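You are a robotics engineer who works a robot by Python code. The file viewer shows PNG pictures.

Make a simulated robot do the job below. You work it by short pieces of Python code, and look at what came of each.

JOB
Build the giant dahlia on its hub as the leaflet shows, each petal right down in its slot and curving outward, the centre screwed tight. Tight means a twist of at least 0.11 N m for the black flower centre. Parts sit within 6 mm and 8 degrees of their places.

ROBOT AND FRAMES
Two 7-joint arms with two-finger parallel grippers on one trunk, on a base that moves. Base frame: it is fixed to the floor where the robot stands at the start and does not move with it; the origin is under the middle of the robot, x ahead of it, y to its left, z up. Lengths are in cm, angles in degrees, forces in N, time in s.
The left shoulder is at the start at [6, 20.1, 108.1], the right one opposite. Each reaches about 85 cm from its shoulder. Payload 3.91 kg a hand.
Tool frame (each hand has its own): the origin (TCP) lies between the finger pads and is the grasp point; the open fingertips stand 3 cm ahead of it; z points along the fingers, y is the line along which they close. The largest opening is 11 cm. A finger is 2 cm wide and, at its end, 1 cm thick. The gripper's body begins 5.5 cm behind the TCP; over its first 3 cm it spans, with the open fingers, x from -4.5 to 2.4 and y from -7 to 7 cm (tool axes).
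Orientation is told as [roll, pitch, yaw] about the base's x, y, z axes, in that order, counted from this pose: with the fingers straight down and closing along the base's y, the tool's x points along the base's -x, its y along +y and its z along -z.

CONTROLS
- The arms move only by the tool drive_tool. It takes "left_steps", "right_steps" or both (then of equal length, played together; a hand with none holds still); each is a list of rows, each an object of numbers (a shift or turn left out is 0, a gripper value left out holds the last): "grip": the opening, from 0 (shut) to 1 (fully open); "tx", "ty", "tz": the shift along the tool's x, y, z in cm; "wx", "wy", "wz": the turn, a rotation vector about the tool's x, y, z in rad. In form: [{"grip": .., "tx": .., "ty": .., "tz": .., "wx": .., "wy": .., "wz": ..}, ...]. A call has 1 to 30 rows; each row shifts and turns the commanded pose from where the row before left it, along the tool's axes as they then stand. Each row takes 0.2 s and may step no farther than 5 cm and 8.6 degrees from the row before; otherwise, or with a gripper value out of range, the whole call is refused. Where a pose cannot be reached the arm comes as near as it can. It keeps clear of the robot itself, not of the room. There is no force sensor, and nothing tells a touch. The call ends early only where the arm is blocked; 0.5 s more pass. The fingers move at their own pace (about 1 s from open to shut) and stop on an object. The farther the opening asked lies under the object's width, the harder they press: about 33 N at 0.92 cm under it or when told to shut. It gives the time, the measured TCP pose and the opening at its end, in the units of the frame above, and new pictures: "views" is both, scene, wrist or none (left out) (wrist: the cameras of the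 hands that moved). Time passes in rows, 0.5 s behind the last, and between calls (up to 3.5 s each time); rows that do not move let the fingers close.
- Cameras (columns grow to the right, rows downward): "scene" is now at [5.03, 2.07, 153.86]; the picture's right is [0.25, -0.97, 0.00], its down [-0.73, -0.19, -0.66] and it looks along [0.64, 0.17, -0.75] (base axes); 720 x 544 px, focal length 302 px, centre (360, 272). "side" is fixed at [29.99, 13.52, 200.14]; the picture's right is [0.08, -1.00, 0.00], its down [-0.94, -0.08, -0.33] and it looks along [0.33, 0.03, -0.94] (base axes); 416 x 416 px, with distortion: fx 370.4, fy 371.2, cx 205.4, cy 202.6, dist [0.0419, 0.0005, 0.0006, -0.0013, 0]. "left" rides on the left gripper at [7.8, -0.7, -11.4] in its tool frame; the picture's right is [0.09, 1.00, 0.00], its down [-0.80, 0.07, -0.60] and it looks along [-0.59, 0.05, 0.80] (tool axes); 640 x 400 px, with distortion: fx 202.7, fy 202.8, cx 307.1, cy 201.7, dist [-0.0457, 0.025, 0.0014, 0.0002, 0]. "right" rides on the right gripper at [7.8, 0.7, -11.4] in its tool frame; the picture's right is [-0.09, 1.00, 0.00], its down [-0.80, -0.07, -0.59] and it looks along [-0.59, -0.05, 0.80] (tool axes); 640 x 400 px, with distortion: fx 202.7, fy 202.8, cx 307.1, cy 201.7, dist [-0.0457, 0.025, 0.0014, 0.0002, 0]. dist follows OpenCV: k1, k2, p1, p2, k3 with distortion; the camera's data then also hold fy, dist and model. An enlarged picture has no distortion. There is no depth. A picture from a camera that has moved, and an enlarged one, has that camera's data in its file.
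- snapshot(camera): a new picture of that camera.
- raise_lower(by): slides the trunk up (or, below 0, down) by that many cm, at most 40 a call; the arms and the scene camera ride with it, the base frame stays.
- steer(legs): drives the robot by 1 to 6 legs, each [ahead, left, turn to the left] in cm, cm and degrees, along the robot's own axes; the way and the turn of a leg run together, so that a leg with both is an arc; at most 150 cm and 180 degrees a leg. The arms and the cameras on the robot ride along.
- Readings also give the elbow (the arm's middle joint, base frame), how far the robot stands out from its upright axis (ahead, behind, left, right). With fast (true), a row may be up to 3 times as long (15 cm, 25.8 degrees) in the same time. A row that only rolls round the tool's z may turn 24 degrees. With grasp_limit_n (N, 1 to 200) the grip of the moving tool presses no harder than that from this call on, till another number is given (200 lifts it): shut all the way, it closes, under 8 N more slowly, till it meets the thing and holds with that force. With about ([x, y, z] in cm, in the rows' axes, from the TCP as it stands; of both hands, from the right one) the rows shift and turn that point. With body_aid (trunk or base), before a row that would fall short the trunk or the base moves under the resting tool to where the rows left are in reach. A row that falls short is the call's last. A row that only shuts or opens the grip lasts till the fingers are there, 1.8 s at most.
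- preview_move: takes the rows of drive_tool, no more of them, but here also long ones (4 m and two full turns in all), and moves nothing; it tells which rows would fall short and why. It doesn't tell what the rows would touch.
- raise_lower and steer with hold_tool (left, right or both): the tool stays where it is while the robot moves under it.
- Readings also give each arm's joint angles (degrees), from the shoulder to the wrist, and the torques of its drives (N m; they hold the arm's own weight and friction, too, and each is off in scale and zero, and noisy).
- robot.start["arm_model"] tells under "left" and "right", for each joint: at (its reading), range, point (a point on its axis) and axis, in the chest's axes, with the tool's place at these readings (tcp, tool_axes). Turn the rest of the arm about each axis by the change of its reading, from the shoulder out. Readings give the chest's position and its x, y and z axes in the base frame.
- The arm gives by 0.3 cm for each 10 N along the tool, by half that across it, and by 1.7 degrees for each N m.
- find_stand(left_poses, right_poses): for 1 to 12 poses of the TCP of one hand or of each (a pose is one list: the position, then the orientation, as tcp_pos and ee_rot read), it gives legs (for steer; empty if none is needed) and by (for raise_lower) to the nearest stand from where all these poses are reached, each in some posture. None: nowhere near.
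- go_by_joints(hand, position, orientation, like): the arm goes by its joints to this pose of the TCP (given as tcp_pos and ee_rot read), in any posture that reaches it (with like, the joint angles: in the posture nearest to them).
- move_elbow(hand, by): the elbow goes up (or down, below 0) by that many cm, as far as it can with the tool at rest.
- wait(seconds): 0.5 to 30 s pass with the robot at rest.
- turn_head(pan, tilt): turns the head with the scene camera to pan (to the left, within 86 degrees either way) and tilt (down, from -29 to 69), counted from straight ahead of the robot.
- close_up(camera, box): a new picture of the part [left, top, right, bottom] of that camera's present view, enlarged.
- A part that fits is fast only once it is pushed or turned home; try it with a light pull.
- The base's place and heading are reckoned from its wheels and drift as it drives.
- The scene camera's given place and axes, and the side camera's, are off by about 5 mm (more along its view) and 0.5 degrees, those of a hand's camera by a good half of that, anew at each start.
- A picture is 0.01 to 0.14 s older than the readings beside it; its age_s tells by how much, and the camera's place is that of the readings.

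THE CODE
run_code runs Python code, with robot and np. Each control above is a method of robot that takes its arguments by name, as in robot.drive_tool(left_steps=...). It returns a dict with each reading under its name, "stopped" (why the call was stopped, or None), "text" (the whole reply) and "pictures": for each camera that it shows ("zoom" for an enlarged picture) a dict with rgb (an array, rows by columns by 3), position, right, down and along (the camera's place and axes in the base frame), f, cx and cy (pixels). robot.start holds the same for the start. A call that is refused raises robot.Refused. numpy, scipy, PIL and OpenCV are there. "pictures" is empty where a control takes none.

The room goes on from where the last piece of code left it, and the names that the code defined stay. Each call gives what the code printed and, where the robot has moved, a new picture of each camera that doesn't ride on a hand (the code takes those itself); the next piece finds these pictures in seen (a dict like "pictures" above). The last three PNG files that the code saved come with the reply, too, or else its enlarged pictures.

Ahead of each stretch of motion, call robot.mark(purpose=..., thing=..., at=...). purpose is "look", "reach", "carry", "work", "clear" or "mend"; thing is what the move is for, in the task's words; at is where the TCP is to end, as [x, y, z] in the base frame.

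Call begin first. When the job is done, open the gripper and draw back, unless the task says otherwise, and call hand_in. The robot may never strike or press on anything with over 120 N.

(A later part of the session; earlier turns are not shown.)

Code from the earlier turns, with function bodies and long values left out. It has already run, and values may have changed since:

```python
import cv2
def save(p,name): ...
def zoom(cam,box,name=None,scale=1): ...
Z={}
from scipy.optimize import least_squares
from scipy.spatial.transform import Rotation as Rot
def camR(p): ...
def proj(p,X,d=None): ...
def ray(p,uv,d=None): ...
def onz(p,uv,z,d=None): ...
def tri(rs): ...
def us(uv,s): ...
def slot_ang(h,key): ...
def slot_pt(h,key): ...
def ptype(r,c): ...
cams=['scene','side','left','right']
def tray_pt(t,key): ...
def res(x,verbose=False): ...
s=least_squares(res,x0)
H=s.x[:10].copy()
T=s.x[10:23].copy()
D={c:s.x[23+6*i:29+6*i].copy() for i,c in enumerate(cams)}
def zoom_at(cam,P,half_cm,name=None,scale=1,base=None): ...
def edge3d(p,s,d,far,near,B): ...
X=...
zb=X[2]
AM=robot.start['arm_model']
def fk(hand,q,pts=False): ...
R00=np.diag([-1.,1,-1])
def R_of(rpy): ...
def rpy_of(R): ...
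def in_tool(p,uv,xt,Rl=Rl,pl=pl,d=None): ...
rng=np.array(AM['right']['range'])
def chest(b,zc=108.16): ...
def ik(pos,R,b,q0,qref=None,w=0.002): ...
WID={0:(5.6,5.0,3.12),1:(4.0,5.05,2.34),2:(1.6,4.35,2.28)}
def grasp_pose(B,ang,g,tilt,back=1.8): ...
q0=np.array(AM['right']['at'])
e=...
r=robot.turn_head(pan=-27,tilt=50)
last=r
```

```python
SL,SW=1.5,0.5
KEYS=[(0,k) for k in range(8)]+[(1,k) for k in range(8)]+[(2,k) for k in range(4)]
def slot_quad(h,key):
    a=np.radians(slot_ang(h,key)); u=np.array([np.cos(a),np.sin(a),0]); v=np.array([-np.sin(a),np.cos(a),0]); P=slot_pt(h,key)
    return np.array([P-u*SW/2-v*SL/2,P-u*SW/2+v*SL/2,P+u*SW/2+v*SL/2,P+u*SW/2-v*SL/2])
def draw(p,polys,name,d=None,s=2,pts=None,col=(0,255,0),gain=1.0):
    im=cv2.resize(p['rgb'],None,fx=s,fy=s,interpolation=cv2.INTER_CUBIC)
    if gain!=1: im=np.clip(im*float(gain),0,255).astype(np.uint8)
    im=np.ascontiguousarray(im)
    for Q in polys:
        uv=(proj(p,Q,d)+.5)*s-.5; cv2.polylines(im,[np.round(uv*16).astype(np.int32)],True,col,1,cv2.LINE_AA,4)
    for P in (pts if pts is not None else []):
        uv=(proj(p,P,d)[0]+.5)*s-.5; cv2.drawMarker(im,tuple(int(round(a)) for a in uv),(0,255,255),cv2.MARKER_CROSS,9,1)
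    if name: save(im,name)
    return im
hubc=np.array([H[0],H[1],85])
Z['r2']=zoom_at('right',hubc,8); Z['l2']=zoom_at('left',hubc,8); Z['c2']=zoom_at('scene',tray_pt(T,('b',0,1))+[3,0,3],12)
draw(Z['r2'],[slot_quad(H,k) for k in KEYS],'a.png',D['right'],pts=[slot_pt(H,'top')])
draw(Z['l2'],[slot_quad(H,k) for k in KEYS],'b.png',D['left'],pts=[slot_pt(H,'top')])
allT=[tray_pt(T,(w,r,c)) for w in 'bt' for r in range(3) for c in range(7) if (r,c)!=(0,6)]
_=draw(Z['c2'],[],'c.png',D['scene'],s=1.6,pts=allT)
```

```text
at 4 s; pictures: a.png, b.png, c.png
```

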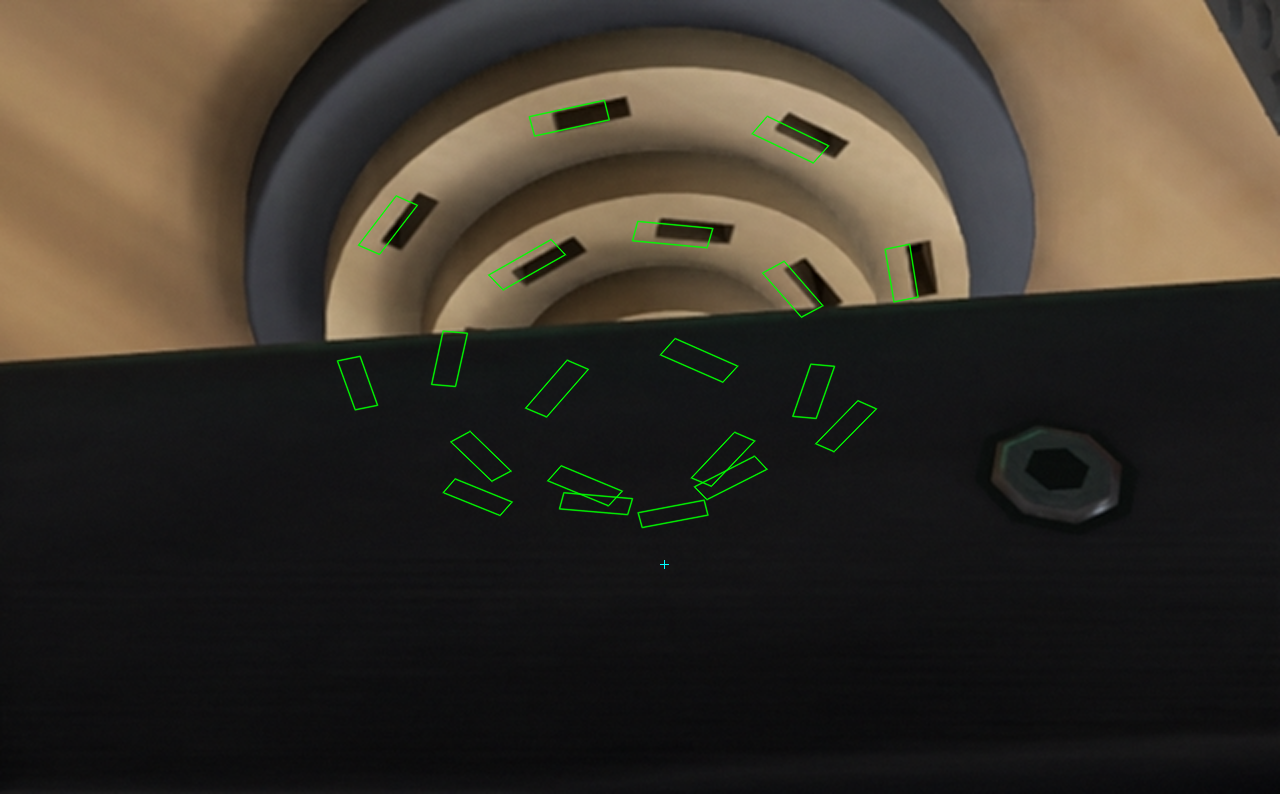

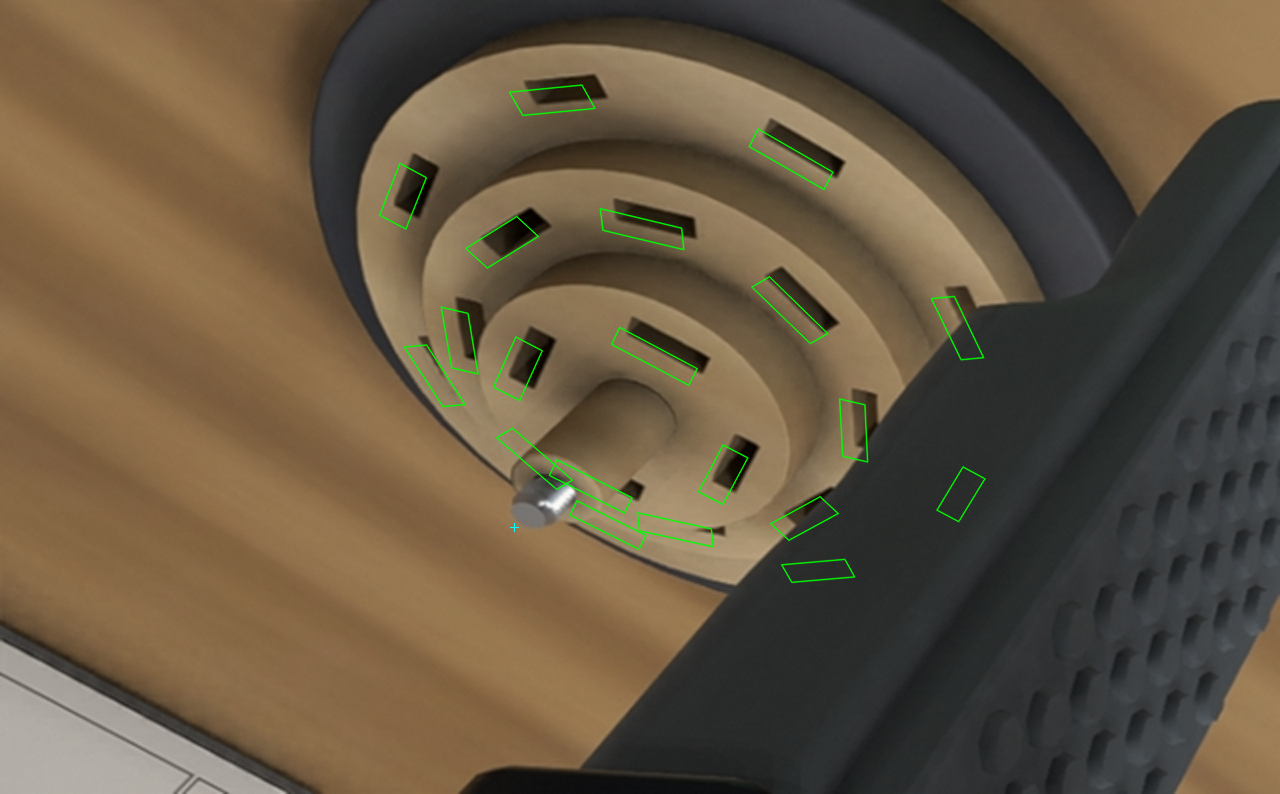

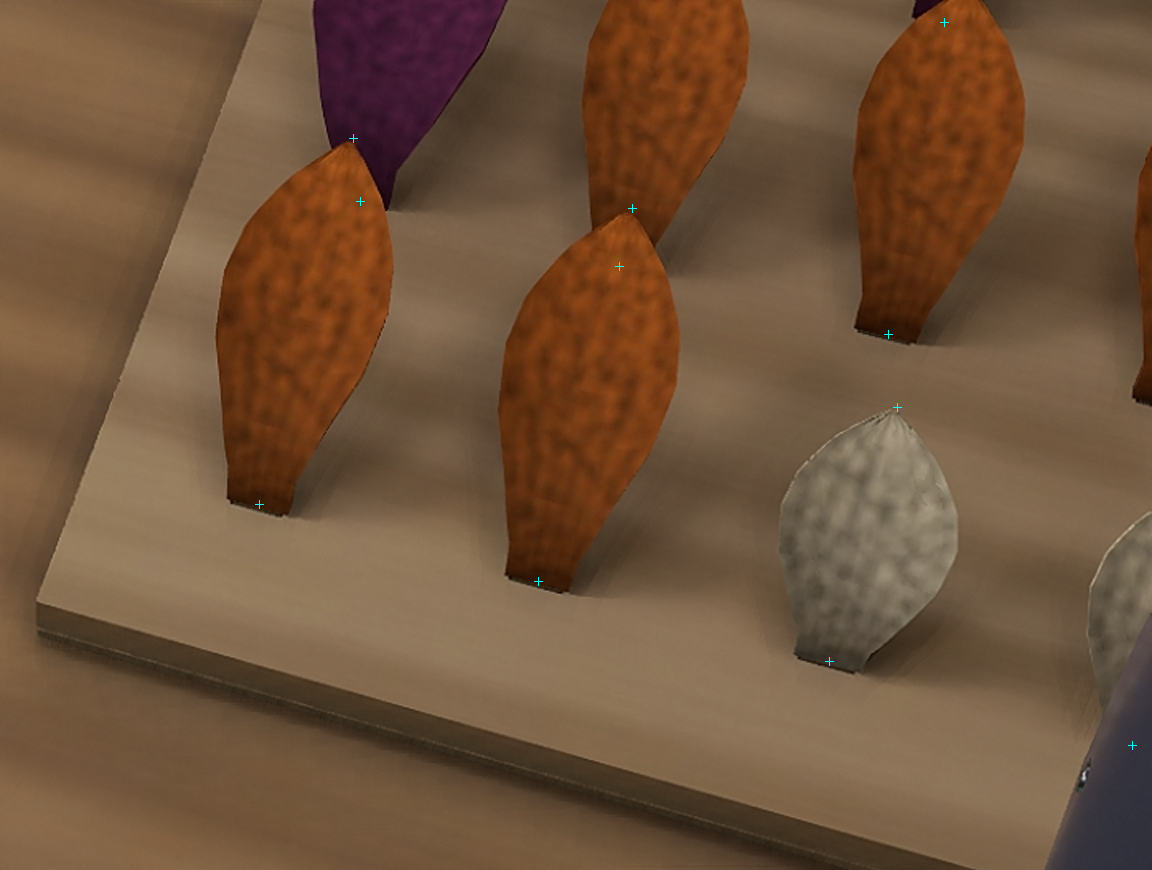

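```python
obs2={'r2':('right',2,{(0,5):(591,112),(0,4):(812,135),(0,6):(410,221),(0,3):(921,268),(1,5):(549,261),(1,4):(694,231)}),
'l2':('left',2,{(0,5):(565,89),(0,4):(803,148),(0,6):(416,186),(1,5):(516,231),(1,4):(655,219),(1,3):(802,298),(2,2):(667,345),(2,3):(532,358),(2,1):(736,463),'top':(529,514)})}
obsT2={'c2':('scene',1.6,{('b',0,0):(258,508),('t',0,0):(350,141),('b',0,1):(538,585),('t',0,1):(629,211),('b',0,2):(828,665),('t',0,2):(894,409),('b',1,2):(886,337)})}
def mv(g,P):
    a=np.radians(g[2]); P=np.array(P,float); q=P[:2]-[11,6]
    return np.array([11+g[0]+q[0]*np.cos(a)-q[1]*np.sin(a),6+g[1]+q[0]*np.sin(a)+q[1]*np.cos(a),P[2]+g[3]])
pics=['r2','l2','c2']
def res2(x):
    out=list(res(x[:47])); h=x[:10]; t=x[10:23]; dd={c:x[23+6*i:29+6*i] for i,c in enumerate(cams)}; g=x[47:51]
    nz={n:x[51+6*i:57+6*i] for i,n in enumerate(pics)}
    for n,(c,s,o) in obs2.items():
        for key,uv in o.items(): out+=list((proj(Z[n],mv(g,slot_pt(h,key)),dd[c]+nz[n])[0]-us(uv,s))/0.7)
    for n,(c,s,o) in obsT2.items():
        for key,uv in o.items(): out+=list((proj(Z[n],mv(g,tray_pt(t,key)),dd[c]+nz[n])[0]-us(uv,s))/1.0)
    out+=list(g/[.5,.5,.6,.05])
    for n in pics: out+=list(nz[n][:3]/.05)+list(np.degrees(nz[n][3:])/.1)
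    return np.array(out)
s2=least_squares(res2,np.r_[s.x,np.zeros(22)]); x=s2.x; print(x[:10],x[10:23],x[47:51],np.sqrt(np.mean(s2.fun**2)))
print(np.sqrt(np.diag(np.linalg.inv(s2.jac.T@s2.jac)))[47:51])
D={c:x[23+6*i:29+6*i].copy() for i,c in enumerate(cams)}
for c in cams: print(c,D[c][:3],np.degrees(D[c][3:]))
G=x[47:51].copy(); H1=x[:10].copy(); T1=x[10:23].copy()
H=H1.copy(); H[:2]=mv(G,[H1[0],H1[1],0])[:2]; H[2]+=G[2]; H[6:10]+=G[3]
T=T1.copy(); T[:2]=mv(G,[T1[0],T1[1],0])[:2]; T[2]+=G[2]; T[5]+=G[3]
print(H,T)
from scipy.spatial.transform import Slerp
def pose_of(r,hand='right'): return np.array(r[hand+'_tcp_pos'],float),R_of(r[hand+'_ee_rot'])
def rows_from(cur,poses,grips=None):
    p,R=cur; rows=[]
    for i,(p2,R2) in enumerate(poses):
        t=R.T@(p2-p); w=Rot.from_matrix(R.T@R2).as_rotvec()
        row=dict(tx=float(t[0]),ty=float(t[1]),tz=float(t[2]),wx=float(w[0]),wy=float(w[1]),wz=float(w[2]))
        if grips is not None and grips[i] is not None: row['grip']=float(np.clip(grips[i],0,1))
        rows.append(row); p,R=p2,R2
    return rows
def sample(fun,vmax=4.2,wmax=8.2,acc=1.5,slow_end=1.0,slow_start=1.0):
    # fun(s in 0..1)->(pos,R); returns poses one per row, eased at both ends
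    N=600; S=np.linspace(0,1,N+1); P=[fun(s) for s in S]
    dp=np.array([np.linalg.norm(P[i+1][0]-P[i][0]) for i in range(N)])
    dw=np.array([np.degrees(Rot.from_matrix(P[i][1].T@P[i+1][1]).magnitude()) for i in range(N)])
    dl=np.maximum(np.maximum(dp,dw*vmax/wmax),1e-9); Lc=np.r_[0,np.cumsum(dl)]; mid=(Lc[1:]+Lc[:-1])/2
    v=np.minimum(vmax,np.minimum(np.sqrt((.3*slow_start)**2+2*acc*slow_start*mid),np.sqrt((.3*slow_end)**2+2*acc*slow_end*(Lc[-1]-mid))))
    tt=np.r_[0,np.cumsum(dl/v)]; n=max(1,int(np.ceil(tt[-1])))
    return [fun(float(np.interp(tt[-1]*(i+1)/n,tt,S))) for i in range(n)]
def sstep(s,a=0,b=1):
    u=np.clip((s-a)/(b-a),0,1); return u*u*(3-2*u)
def lin(s,a=0,b=1): return float(np.clip((s-a)/(b-a),0,1))
def rounded(pts,rad):
    # polyline with rounded corners -> function of arc length fraction
    pts=[np.array(p,float) for p in pts]; out=[pts[0]]
    rad=np.broadcast_to(rad,(max(len(pts)-2,1),))
    for i in range(1,len(pts)-1):
        a,b,c=pts[i-1],pts[i],pts[i+1]; la=np.linalg.norm(b-a); lc=np.linalg.norm(c-b)
        ra=min(rad[i-1],la*(1 if i==1 else .5)); rc=min(rad[i-1],lc*(1 if i==len(pts)-2 else .5))
        A=b+(a-b)/la*ra; C=b+(c-b)/lc*rc
        for u in np.linspace(0,1,25): out.append((1-u)**2*A+2*u*(1-u)*b+u*u*C)
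    out.append(pts[-1]); out=np.array(out); Lc=np.r_[0,np.cumsum(np.linalg.norm(np.diff(out,axis=0),axis=1)+1e-9)]
    f=lambda s: np.array([np.interp(s*Lc[-1],Lc,out[:,k]) for k in range(3)])
    f.L=Lc[-1]; return f
def Rty(tilt,yaw): return R_of([0,-tilt,yaw])
CMD=pose_of(last)
def play(poses,grips=None,views='none',**kw):
    global CMD,last
    rows=rows_from(CMD,poses,grips); n=int(np.ceil(len(rows)/30)); i=0
    while i<len(rows):
        j=min(len(rows),i+30)
        r=robot.drive_tool(right_steps=rows[i:j],**kw); last=r
        if r['stopped']:
            print('STOPPED',r['stopped'],r['text']); CMD=pose_of(r); raise RuntimeError('stopped')
        i=j
    CMD=poses[-1]; p,R=pose_of(r)
    print('t',r['time_s'],'rows',len(rows),'pos',p,'rot',r['right_ee_rot'],'err',p-CMD[0],np.degrees(Rot.from_matrix(R@CMD[1].T).as_rotvec()),'open',r['right_opening'],'q',r['right_joint angles'],'tau',r['right_joint torques'])
    return r
def prev(poses):
    rows=rows_from(CMD,poses); r=robot.preview_move(right_steps=rows[:30]); print(len(rows),r['text']); return r
TILT=25
B=tray_pt(T,('b',1,0)); gp,gR=grasp_pose(B,T[2],0,TILT)
pre=gp+[0,0,5.0]
path=rounded([CMD[0],pre+[-8,1,6],pre],8)
poses=sample(lambda s:(path(s),Rty(TILT*sstep(s,0,.9),45+(T[2]-45)*lin(s,0,.9))))
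print(pre); _=prev(poses)
```

```text
[58.57 48.04 10.47  5.82  3.82  2.02 82.91 84.31 85.73 89.44] [62.7  15.09 -0.05 11.54  8.02 81.73 11.22  5.28  8.7   6.24  4.78  5.51 24.58] [-0.13 -0.06  0.18 -0.03] 0.5710005541241989
[0.12 0.14 0.11 0.04]
scene [ 0.06 -0.03  0.2 ] [-0.62  0.41  0.15]
side [ 0.   -0.08 -0.23] [-0.06  0.1  -0.01]
left [ 0.02 -0.14  0.03] [-0.09 -0.3  -0.29]
right [-0.02  0.01 -0.08] [-0.08 -0.01 -0.12]
[58.31 48.13 10.65  5.82  3.82  2.02 82.88 84.29 85.71 89.42] [62.54 15.19  0.13 11.54  8.02 81.71 11.22  5.28  8.7   6.24  4.78  5.51 24.58]
[78.92 15.23 93.34]
13 every row is in reach
at 4 s; pictures: scene, side
```

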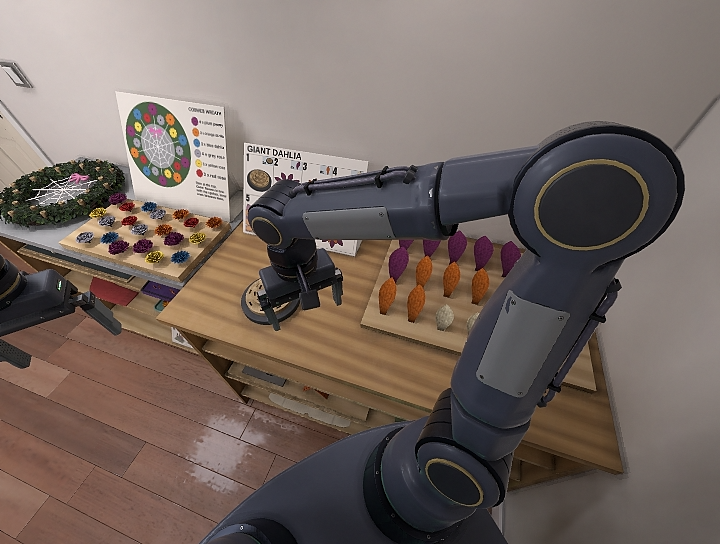

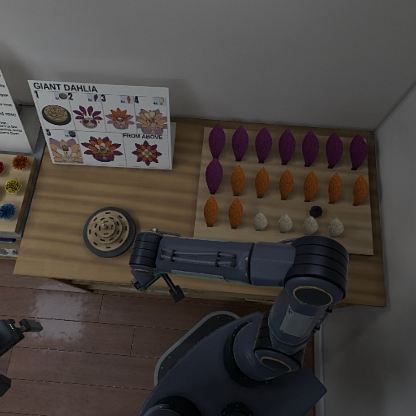

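```python
robot.mark(purpose='reach',thing='purple petal 1',at=[float(a) for a in gp])
r=play(poses,[7.2/11]*len(poses))
V=robot.snapshot(camera='right')['pictures']['right']
draw(V,[],'a.png',D['right'],pts=allT and [tray_pt(T,(w,r_,c)) for w in 'bt' for r_ in range(3) for c in range(7) if (r_,c)!=(0,6)])
Z['p1']=zoom_at('right',B+[4,0,3],6.5,base=V)
_=draw(Z['p1'],[],'b.png',D['right'],pts=[B,tray_pt(T,('t',1,0)),B+[5.6,3.12,5.06],B+[5.6,-3.12,5.06]],gain=1.3)
```

```text
t 7.8 rows 13 pos [79.05 15.12 93.3 ] rot [0.0, -25.0, 0.0] err [ 0.13 -0.11 -0.04] [ 0.    0.   -0.13] open 7.2 q [1.8, 36.3, -21.6, 92.7, -37.3, 27.8, 55.1] tau [-5.37, -13.73, 1.43, -5.12, -0.19, -0.23, 0.09]
at 8 s; pictures: scene, side, a.png, b.png
```

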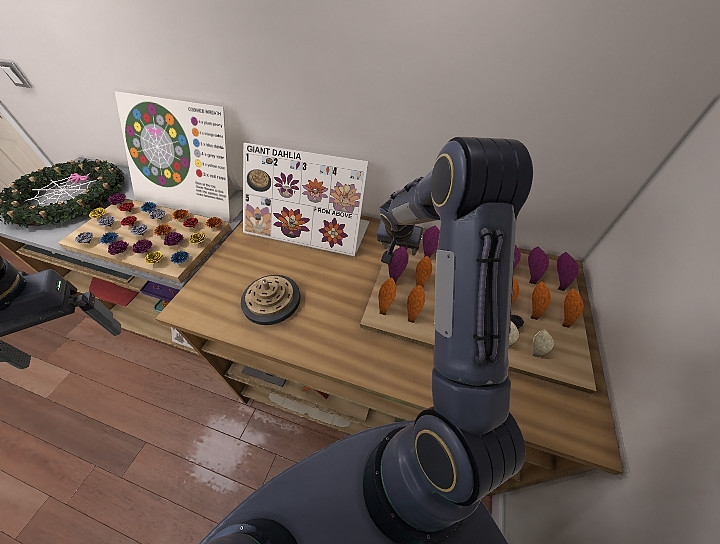

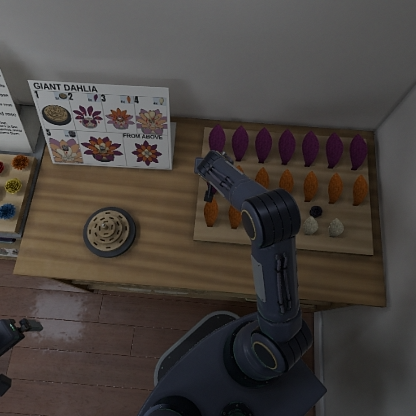

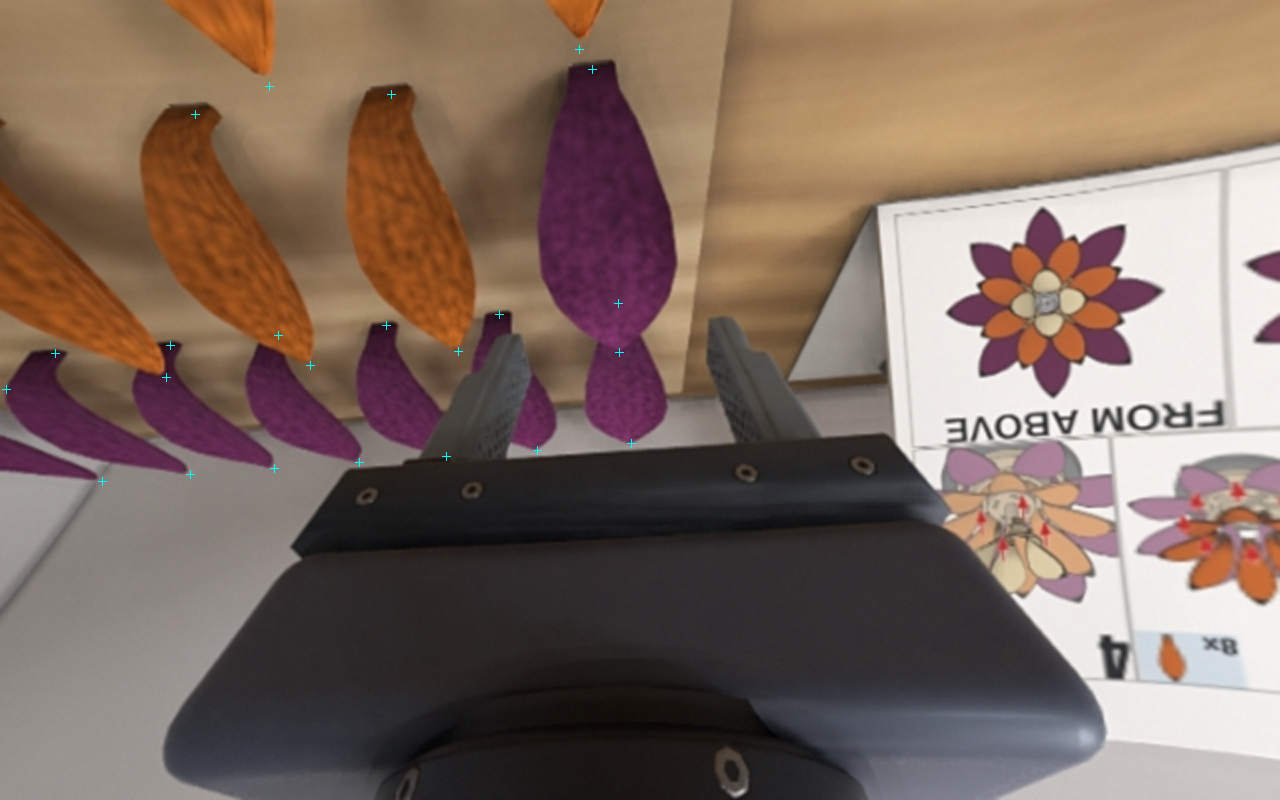

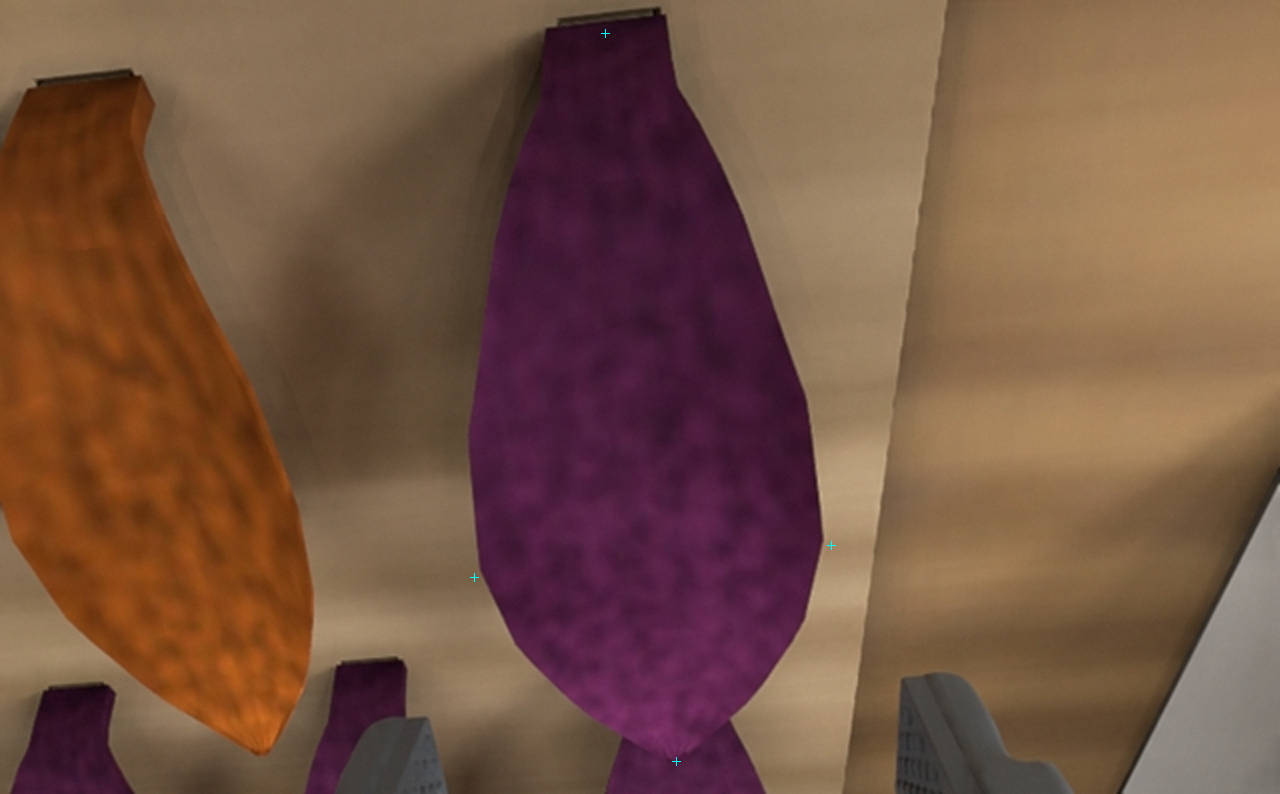

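```python
Z['p1f']=zoom('right',[240,140,385,230],'a.png',2)
Z['p1l']=zoom('right',[0,20,215,250],'b.png',2.5)
Z['p1n']=zoom('right',[272,22,322,52],'c.png',2)
```

```text
at 8 s; pictures: a.png, b.png, c.png
```

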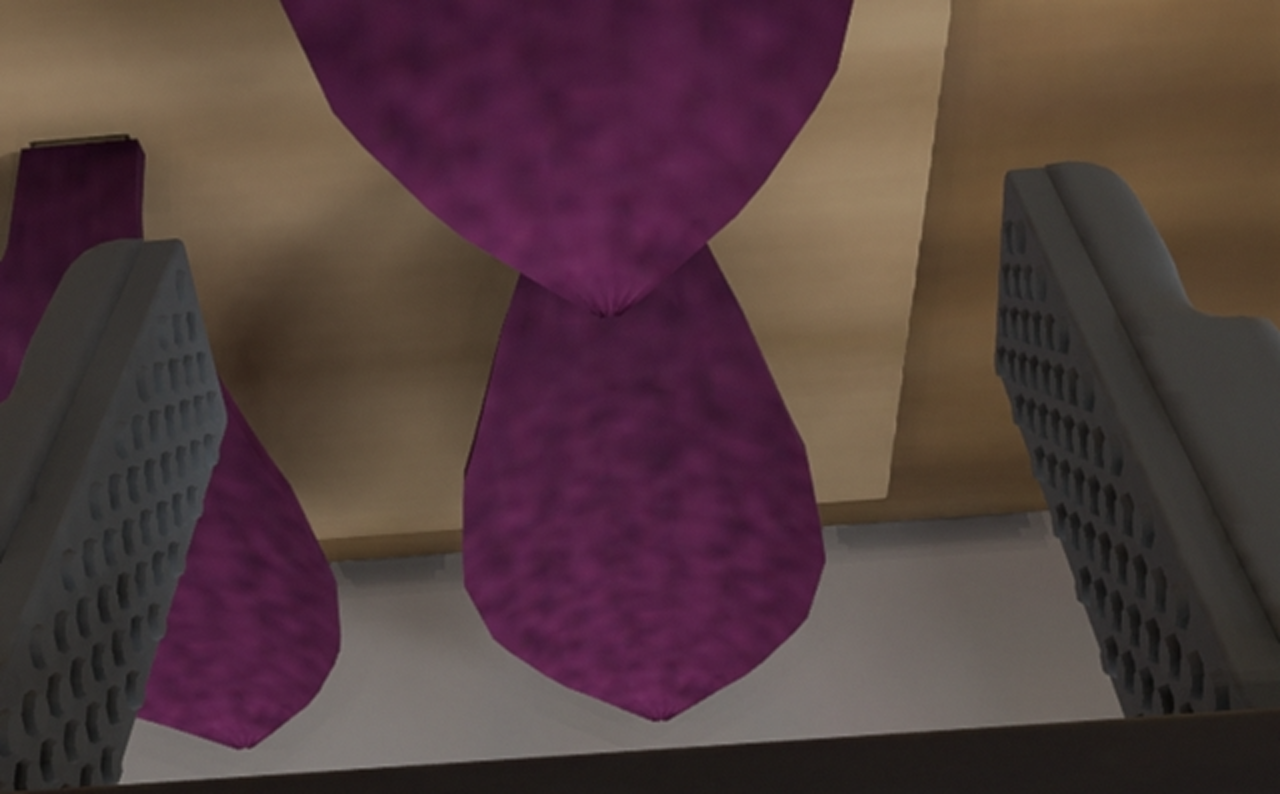

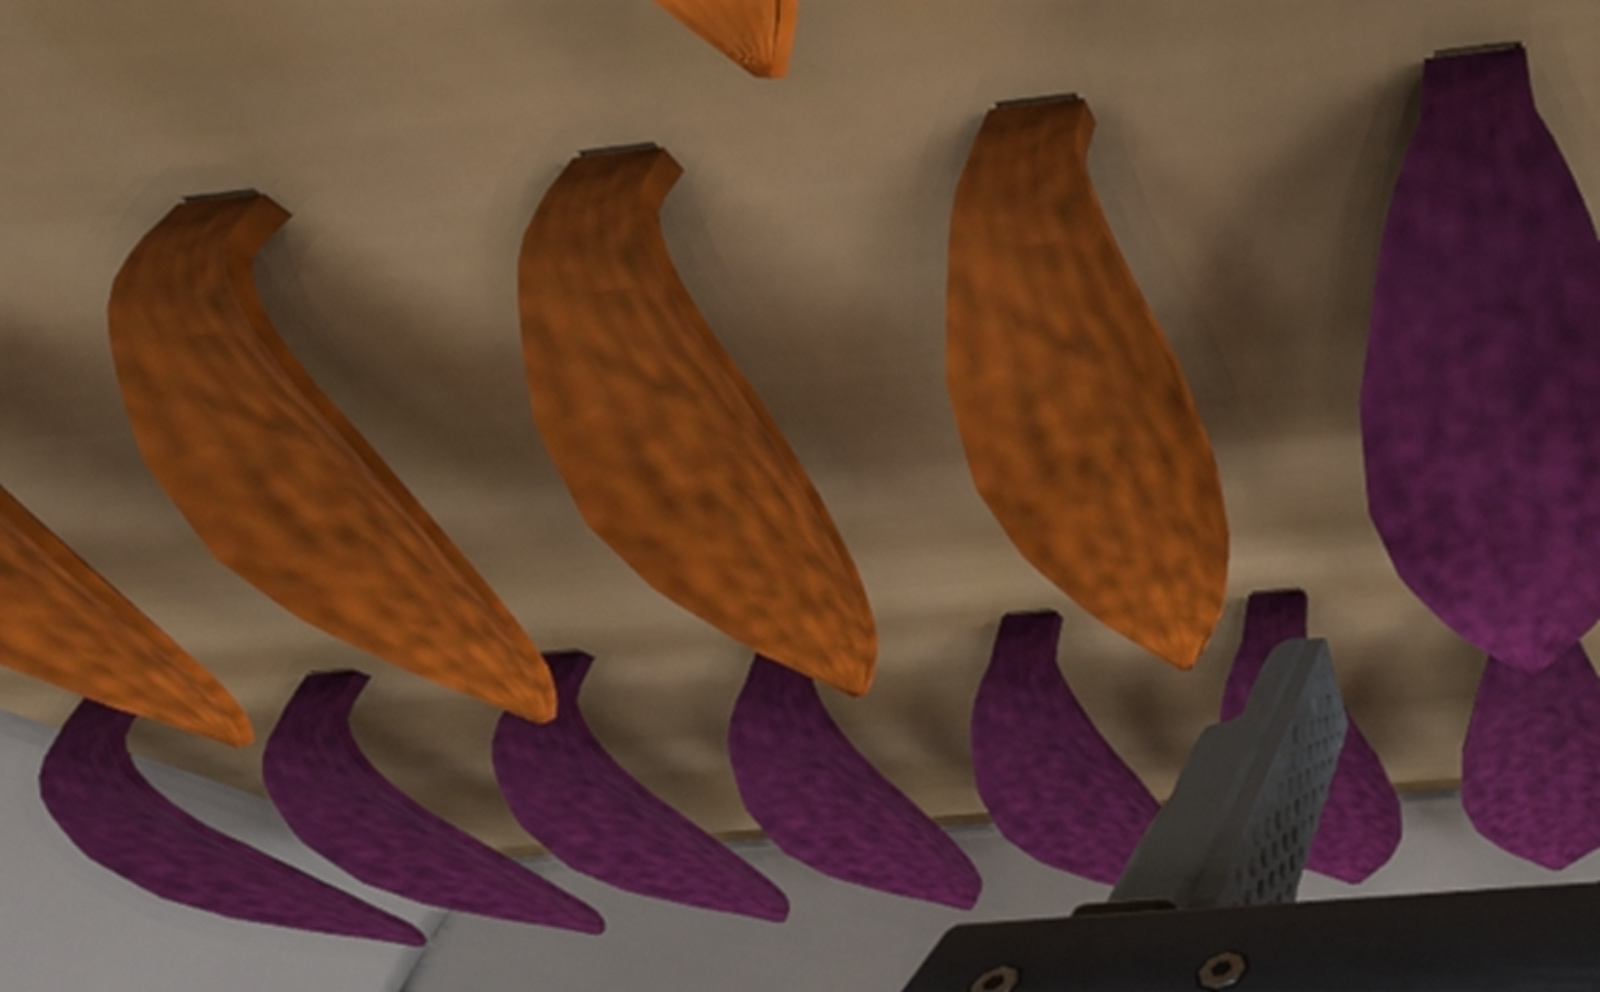

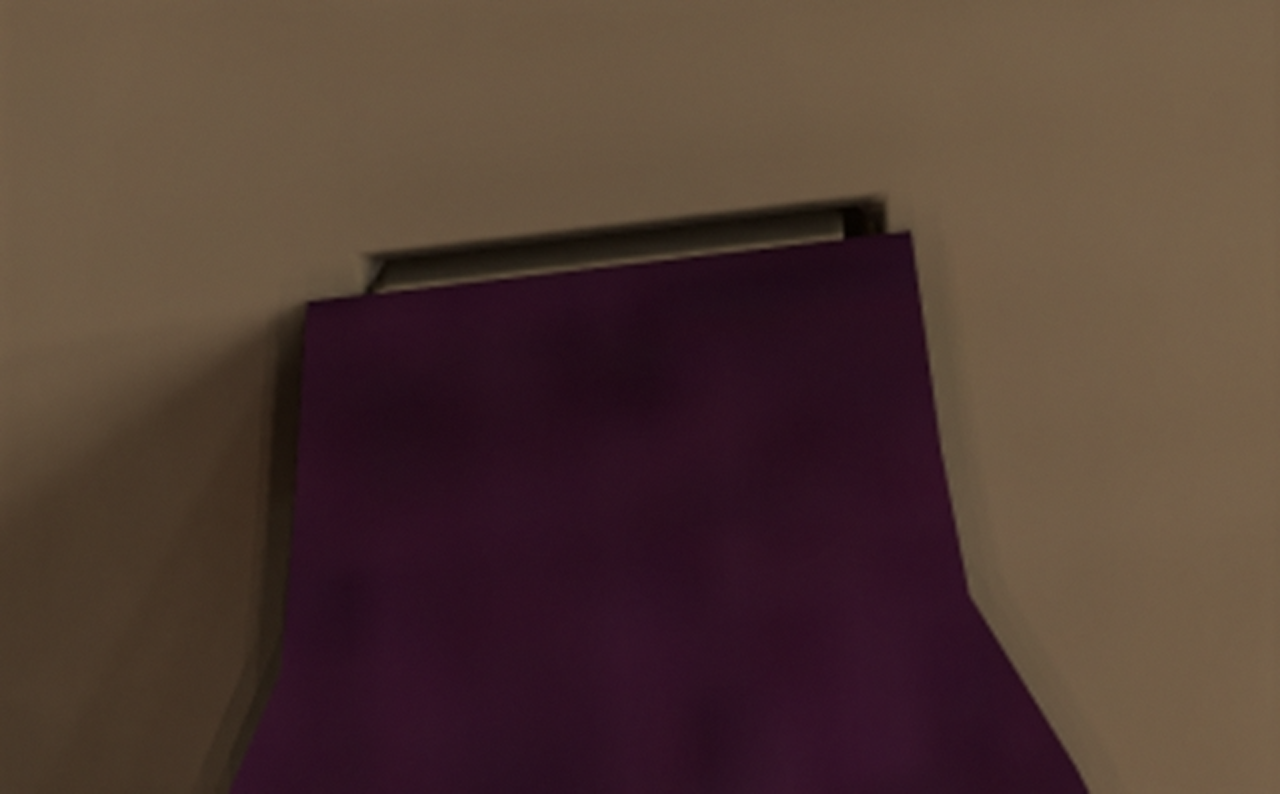

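```python
TP={'p1':pose_of(last)}
obs3={'p1':(2,{('b',1,0):(609,13.5),('t',1,0):(676,758),('b',1,1):(84,74.5),('t',1,1):(261,755),('b',2,1):(371,659.5),('b',2,2):(77.5,684.5)}),
'p1l':(2.5,{('b',1,2):(616,147),('b',1,3):(218,194),('t',1,2):(858,695),('t',1,3):(545,722),('b',2,5):(331,672),('t',2,3):(968,908),('t',2,4):(782,921),('t',2,5):(600,933),('t',2,6):(423,945),('t',2,1):(1354,883),('t',2,0):(1557,868)})}
fing={(1,-1):(180,239),(-1,-1):(226,425),(1,1):(1008,170),(-1,1):(996,360)}
def res3(x,verbose=False):
    out=list(res2(x[:69])); t=x[10:23]; d=x[41:47]; g=x[47:51]; nz=x[69:75]; fz,fw=x[75:77]
    for n,(s,o) in obs3.items():
        for key,uv in o.items():
            e=proj(Z[n],mv(g,tray_pt(t,key)),d+nz)[0]-us(uv,s); out+=list(e/(1.0 if key[0]=='b' else 2.))
            if verbose: print(n,key,e)
    p,R=TP['p1']
    for (a,b),uv in fing.items():
        e=proj(Z['p1f'],p+R@[a*fw,b*3.6,fz],d)[0]-us(uv,2); out+=list(e/1.5)
        if verbose: print(a,b,e)
    out+=list(nz[:3]/.05)+list(np.degrees(nz[3:])/.1)+[(fz-2.95)/.1,(fw-.98)/.04]
    return np.array(out)
s3=least_squares(res3,np.r_[s2.x,np.zeros(6),2.95,1]); x=s3.x; print(x[:10],x[10:23],x[47:51],x[69:72],np.degrees(x[72:75]),x[75:77],np.sqrt(np.mean(s3.fun**2))); res3(x,True)
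def adopt(x):
    global D,H,T
    D={c:x[23+6*i:29+6*i].copy() for i,c in enumerate(cams)}
    for c in cams: print(c,D[c][:3],np.degrees(D[c][3:]))
    G=x[47:51].copy(); H=x[:10].copy(); T=x[10:23].copy()
    H[:2]=mv(G,[H[0],H[1],0])[:2]; H[2]+=G[2]; H[6:10]+=G[3]
    T[:2]=mv(G,[T[0],T[1],0])[:2]; T[2]+=G[2]; T[5]+=G[3]; print(H,T)
adopt(x)
B=tray_pt(T,('b',1,0)); print(B)
for a,b in [((546,29),(666,15)),((540,104),(678,88)),((469,432),(806,401)),((480,570),(823,540)),((515,643),(805,618))]:
    c,v=ray(Z['p1'],us(a,2),D['right']); c=c.copy(); v=v.copy(); c[1]=2*B[1]-c[1]; v[1]*=-1
    print(tri([(c,v),ray(Z['p1'],us(b,2),D['right'])]))
for u,z in [((480,570),5.05),((823,540),5.05),((546,29),.1),((666,15),.1),((676,758),5.3)]: print(onz(Z['p1'],us(u,2),B[2]+z,D['right'])-B)
```

```text
[58.84 47.94 10.42  5.83  3.83  2.02 82.76 84.16 85.59 89.3 ] [62.89 14.93 -0.14 11.55  8.02 81.66 11.21  5.32  8.69  6.27  4.79  5.52 24.63] [-0.19  0.08  0.12 -0.01] [ 0.01 -0.    0.02] [-0.    0.01  0.02] [2.88 0.96] 0.5808437888689935
p1 ('b', 1, 0) [ 0.13 -0.  ]
p1 ('t', 1, 0) [ 0.7  -0.96]
p1 ('b', 1, 1) [-0.13  0.36]
p1 ('t', 1, 1) [ 1.87 -1.53]
p1 ('b', 2, 1) [-0.42 -0.16]
p1 ('b', 2, 2) [-0.49  0.03]
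p1l ('b', 1, 2) [0.18 0.25]
p1l ('b', 1, 3) [-0.13  0.19]
p1l ('t', 1, 2) [ 0.86 -0.17]
p1l ('t', 1, 3) [-0.13 -0.6 ]
p1l ('b', 2, 5) [-0.08 -0.26]
p1l ('t', 2, 3) [0.65 0.17]
p1l ('t', 2, 4) [0.19 0.1 ]
p1l ('t', 2, 5) [-0.18  0.33]
p1l ('t', 2, 6) [-0.92  0.44]
p1l ('t', 2, 1) [ 1.27 -0.48]
p1l ('t', 2, 0) [0.36 0.01]
1 -1 [0.62 0.04]
-1 -1 [ 0.67 -0.89]
1 1 [-1.4  -0.02]
-1 1 [-0.44  1.48]
scene [ 0.1  -0.02  0.28] [-0.66  0.31  0.11]
side [ 0.11 -0.12 -0.2 ] [-0.11  0.07 -0.1 ]
left [-0.1  -0.08  0.17] [-0.04 -0.24 -0.36]
right [-0.22  0.17  0.29] [-0.12 -0.12 -0.13]
[58.56 48.12 10.54  5.83  3.83  2.02 82.74 84.15 85.57 89.28] [62.68 15.11 -0.02 11.55  8.02 81.65 11.21  5.32  8.69  6.27  4.79  5.52 24.63]
[74.23 15.11 81.65]
(array([73.58, 15.92, 83.6 ]), [0.000637504008913749, 0.0006375040089248794])
(array([73.69, 15.99, 85.32]), [0.0013019275849488476, 0.001301927584967972])
(array([76.32, 17.42, 87.94]), [0.012306604349321066, 0.012306604349340037])
(array([78.13, 17.67, 88.63]), [0.008493654171420768, 0.008493654171406136])
(array([79.69, 17.47, 88.66]), [0.0022568605422135513, 0.0022568605421947508])
[ 5.68 -3.08  5.05]
[5.71 2.89 5.05]
[ 0.05 -0.96  0.1 ]
[0.05 0.83 0.1 ]
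[11.29 -0.05  5.3 ]
at 8 s; pictures: none, as the robot has not moved
```

```python
WID[0]=(5.4,4.9,2.98)
def line(p2,R2,via=None,rad=2,rs=(0,1),**kw):
    p1,R1=CMD; path=rounded([p1]+(via or [])+[p2],rad); sl=Slerp([0,1],Rot.from_matrix([R1,R2]))
    return sample(lambda s:(path(s),sl(sstep(s,*rs) if rs!=(0,1) else s).as_matrix()),**kw)
CMD=pose_of(last)
gp,gR=grasp_pose(B+[0,-.09,0],T[2],0,TILT)
poses=line(gp,gR,slow_end=.6)
r=play(poses); Tg0=pose_of(r)
Vg0=robot.snapshot(camera='right')['pictures']['right']
BOXP=[195,15,415,225]
Z['g0']=zoom('right',BOXP,'a.png',2.5)
r=play([CMD],[0.0]); Tg1=pose_of(r)
Z['g1']=zoom('right',BOXP,'b.png',2.5)
```

```text
t 9.2 rows 4 pos [78.54 15.05 88.26] rot [0.0, -25.0, 0.0] err [-0.33  0.03  0.08] [-0.    0.    0.02] open 7.2 q [1.9, 42.8, -25.0, 94.0, -38.6, 20.0, 59.1] tau [-4.8, -14.65, 0.91, -4.36, -0.29, -0.37, 0.04]
t 10.6 rows 1 pos [78.59 15.1  88.31] rot [-0.3, -25.0, 0.0] err [-0.28  0.08  0.13] [-0.27  0.   -0.11] open 5.78 q [1.8, 42.8, -25.0, 93.8, -38.6, 20.2, 59.0] tau [-5.52, -12.65, 1.35, -3.03, -0.06, -0.13, 0.12]
at 11 s; pictures: scene, side, a.png, b.png
```

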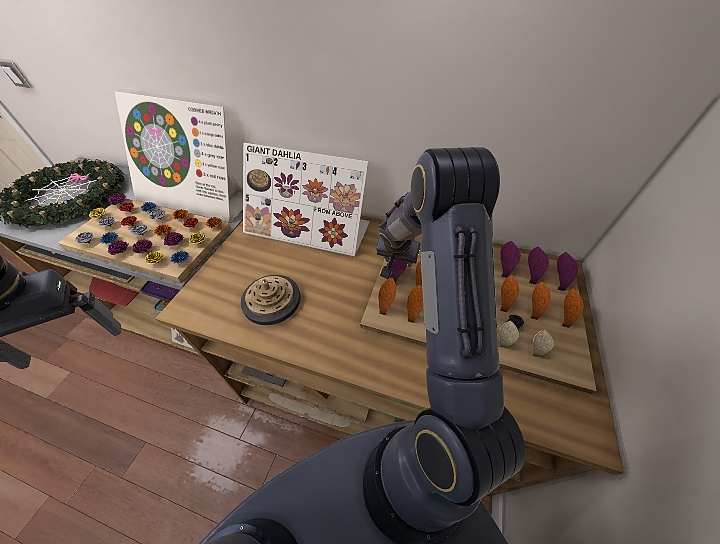

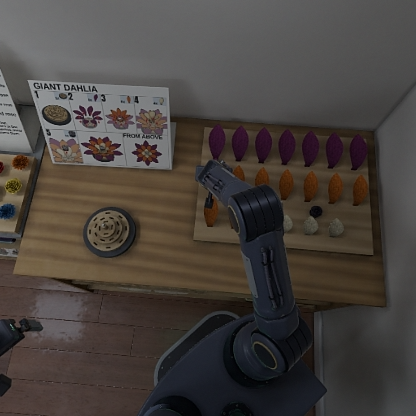

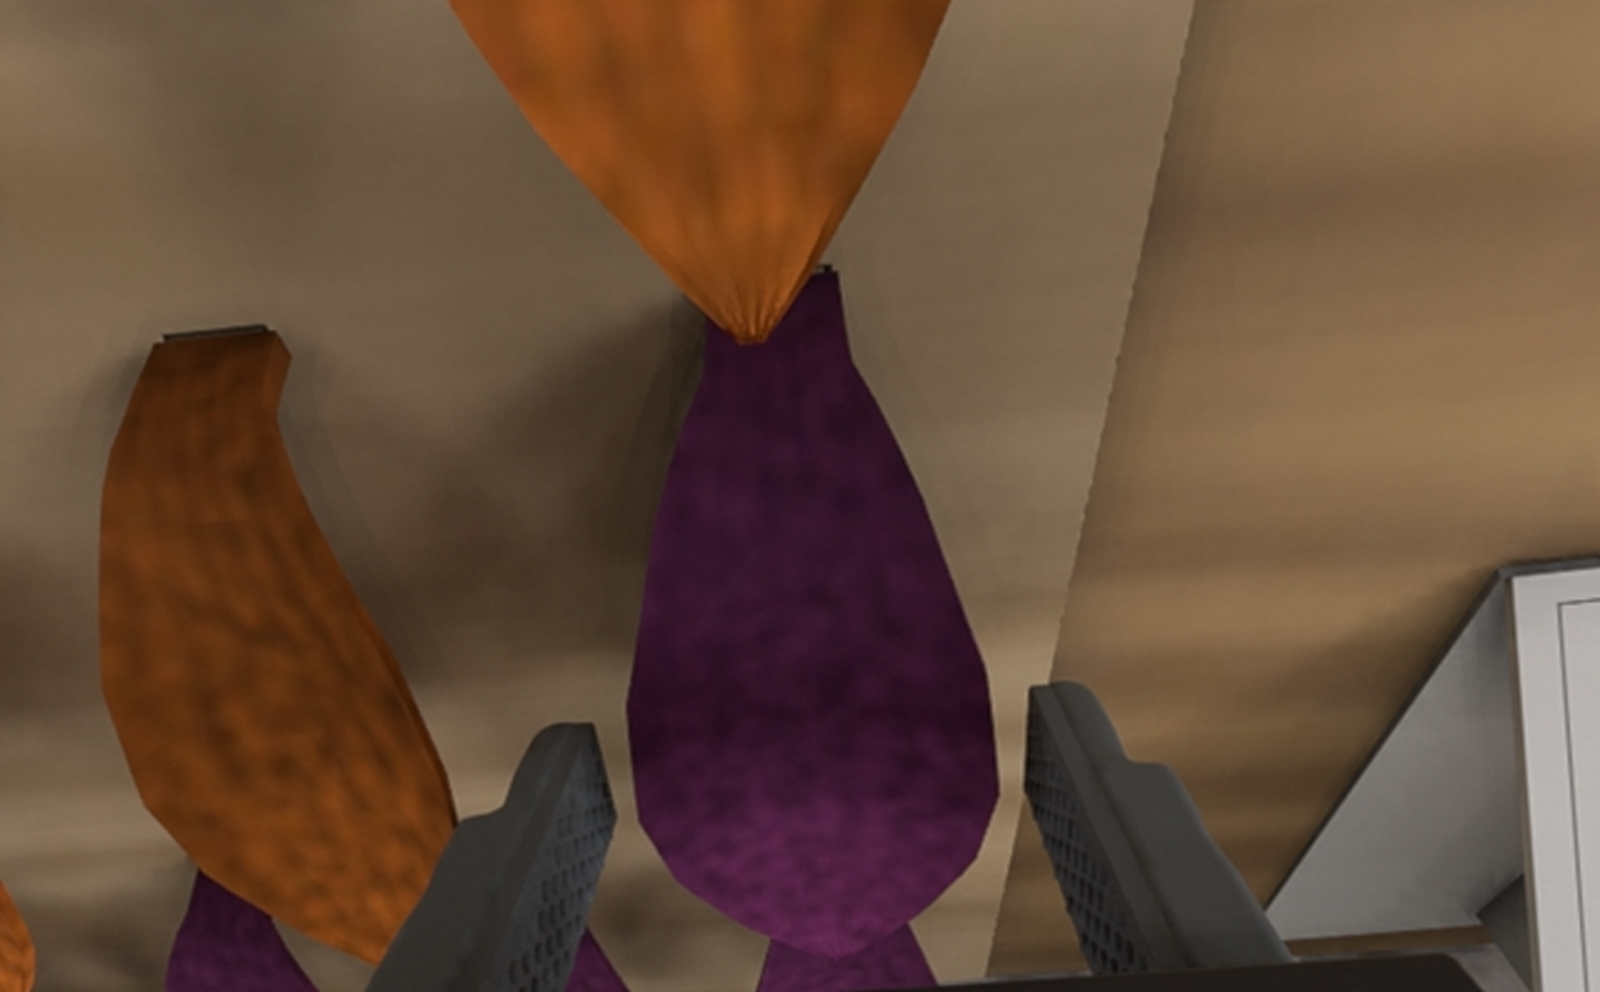

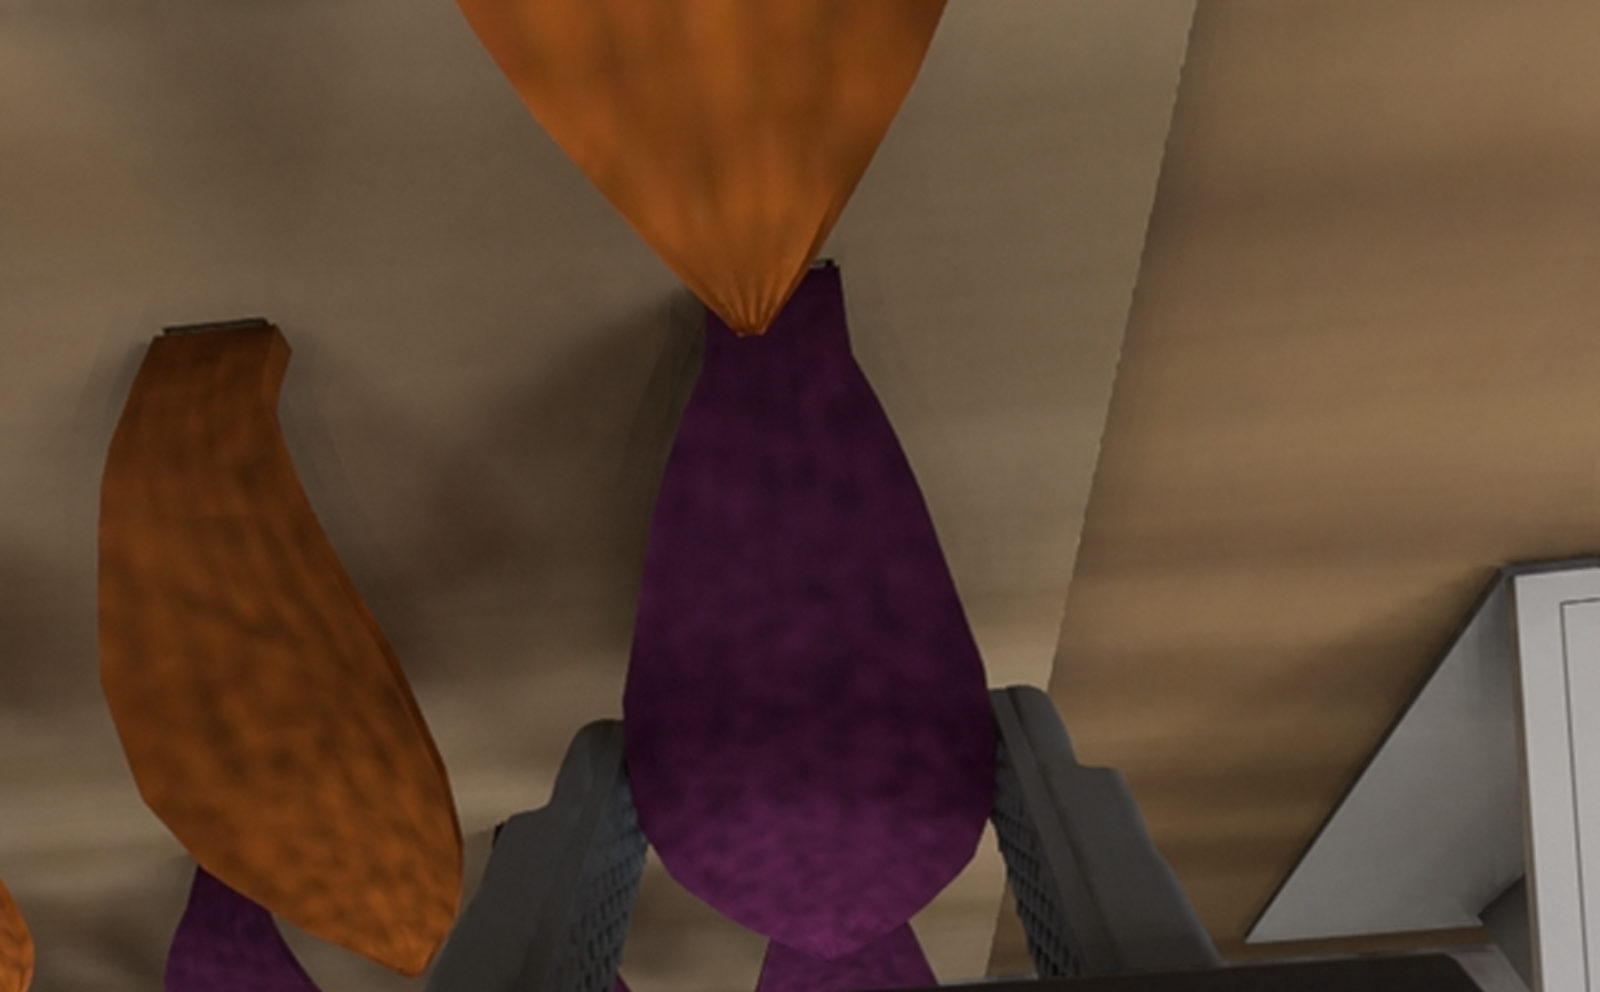

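```python
robot.mark(purpose='carry',thing='purple petal 1',at=[float(a) for a in grasp_pose(slot_pt(H,(0,7)),slot_ang(H,(0,7)),0,TILT)[0]])
poses=line(CMD[0]+[0,0,9],CMD[1],slow_start=.5)
r=play(poses); Tl=pose_of(r)
Z['h1']=zoom('right',BOXP,'a.png',2.5)
Z['h1t']=zoom('right',[270,28,330,66],'b.png',2)
Z['h1s']=zoom_at('scene',B+[3,0,11],6,'c.png',1.6)
```

```text
t 12.3 rows 6 pos [78.8  15.07 97.28] rot [-0.1, -25.1, 0.1] err [-0.07  0.05  0.1 ] [-0.09 -0.1   0.07] open 5.78 q [0.3, 31.7, -21.0, 91.9, -35.3, 33.4, 51.8] tau [-5.37, -12.62, 1.85, -5.76, -0.36, -0.41, 0.11]
at 12 s; pictures: scene, side, a.png, b.png, c.png
```

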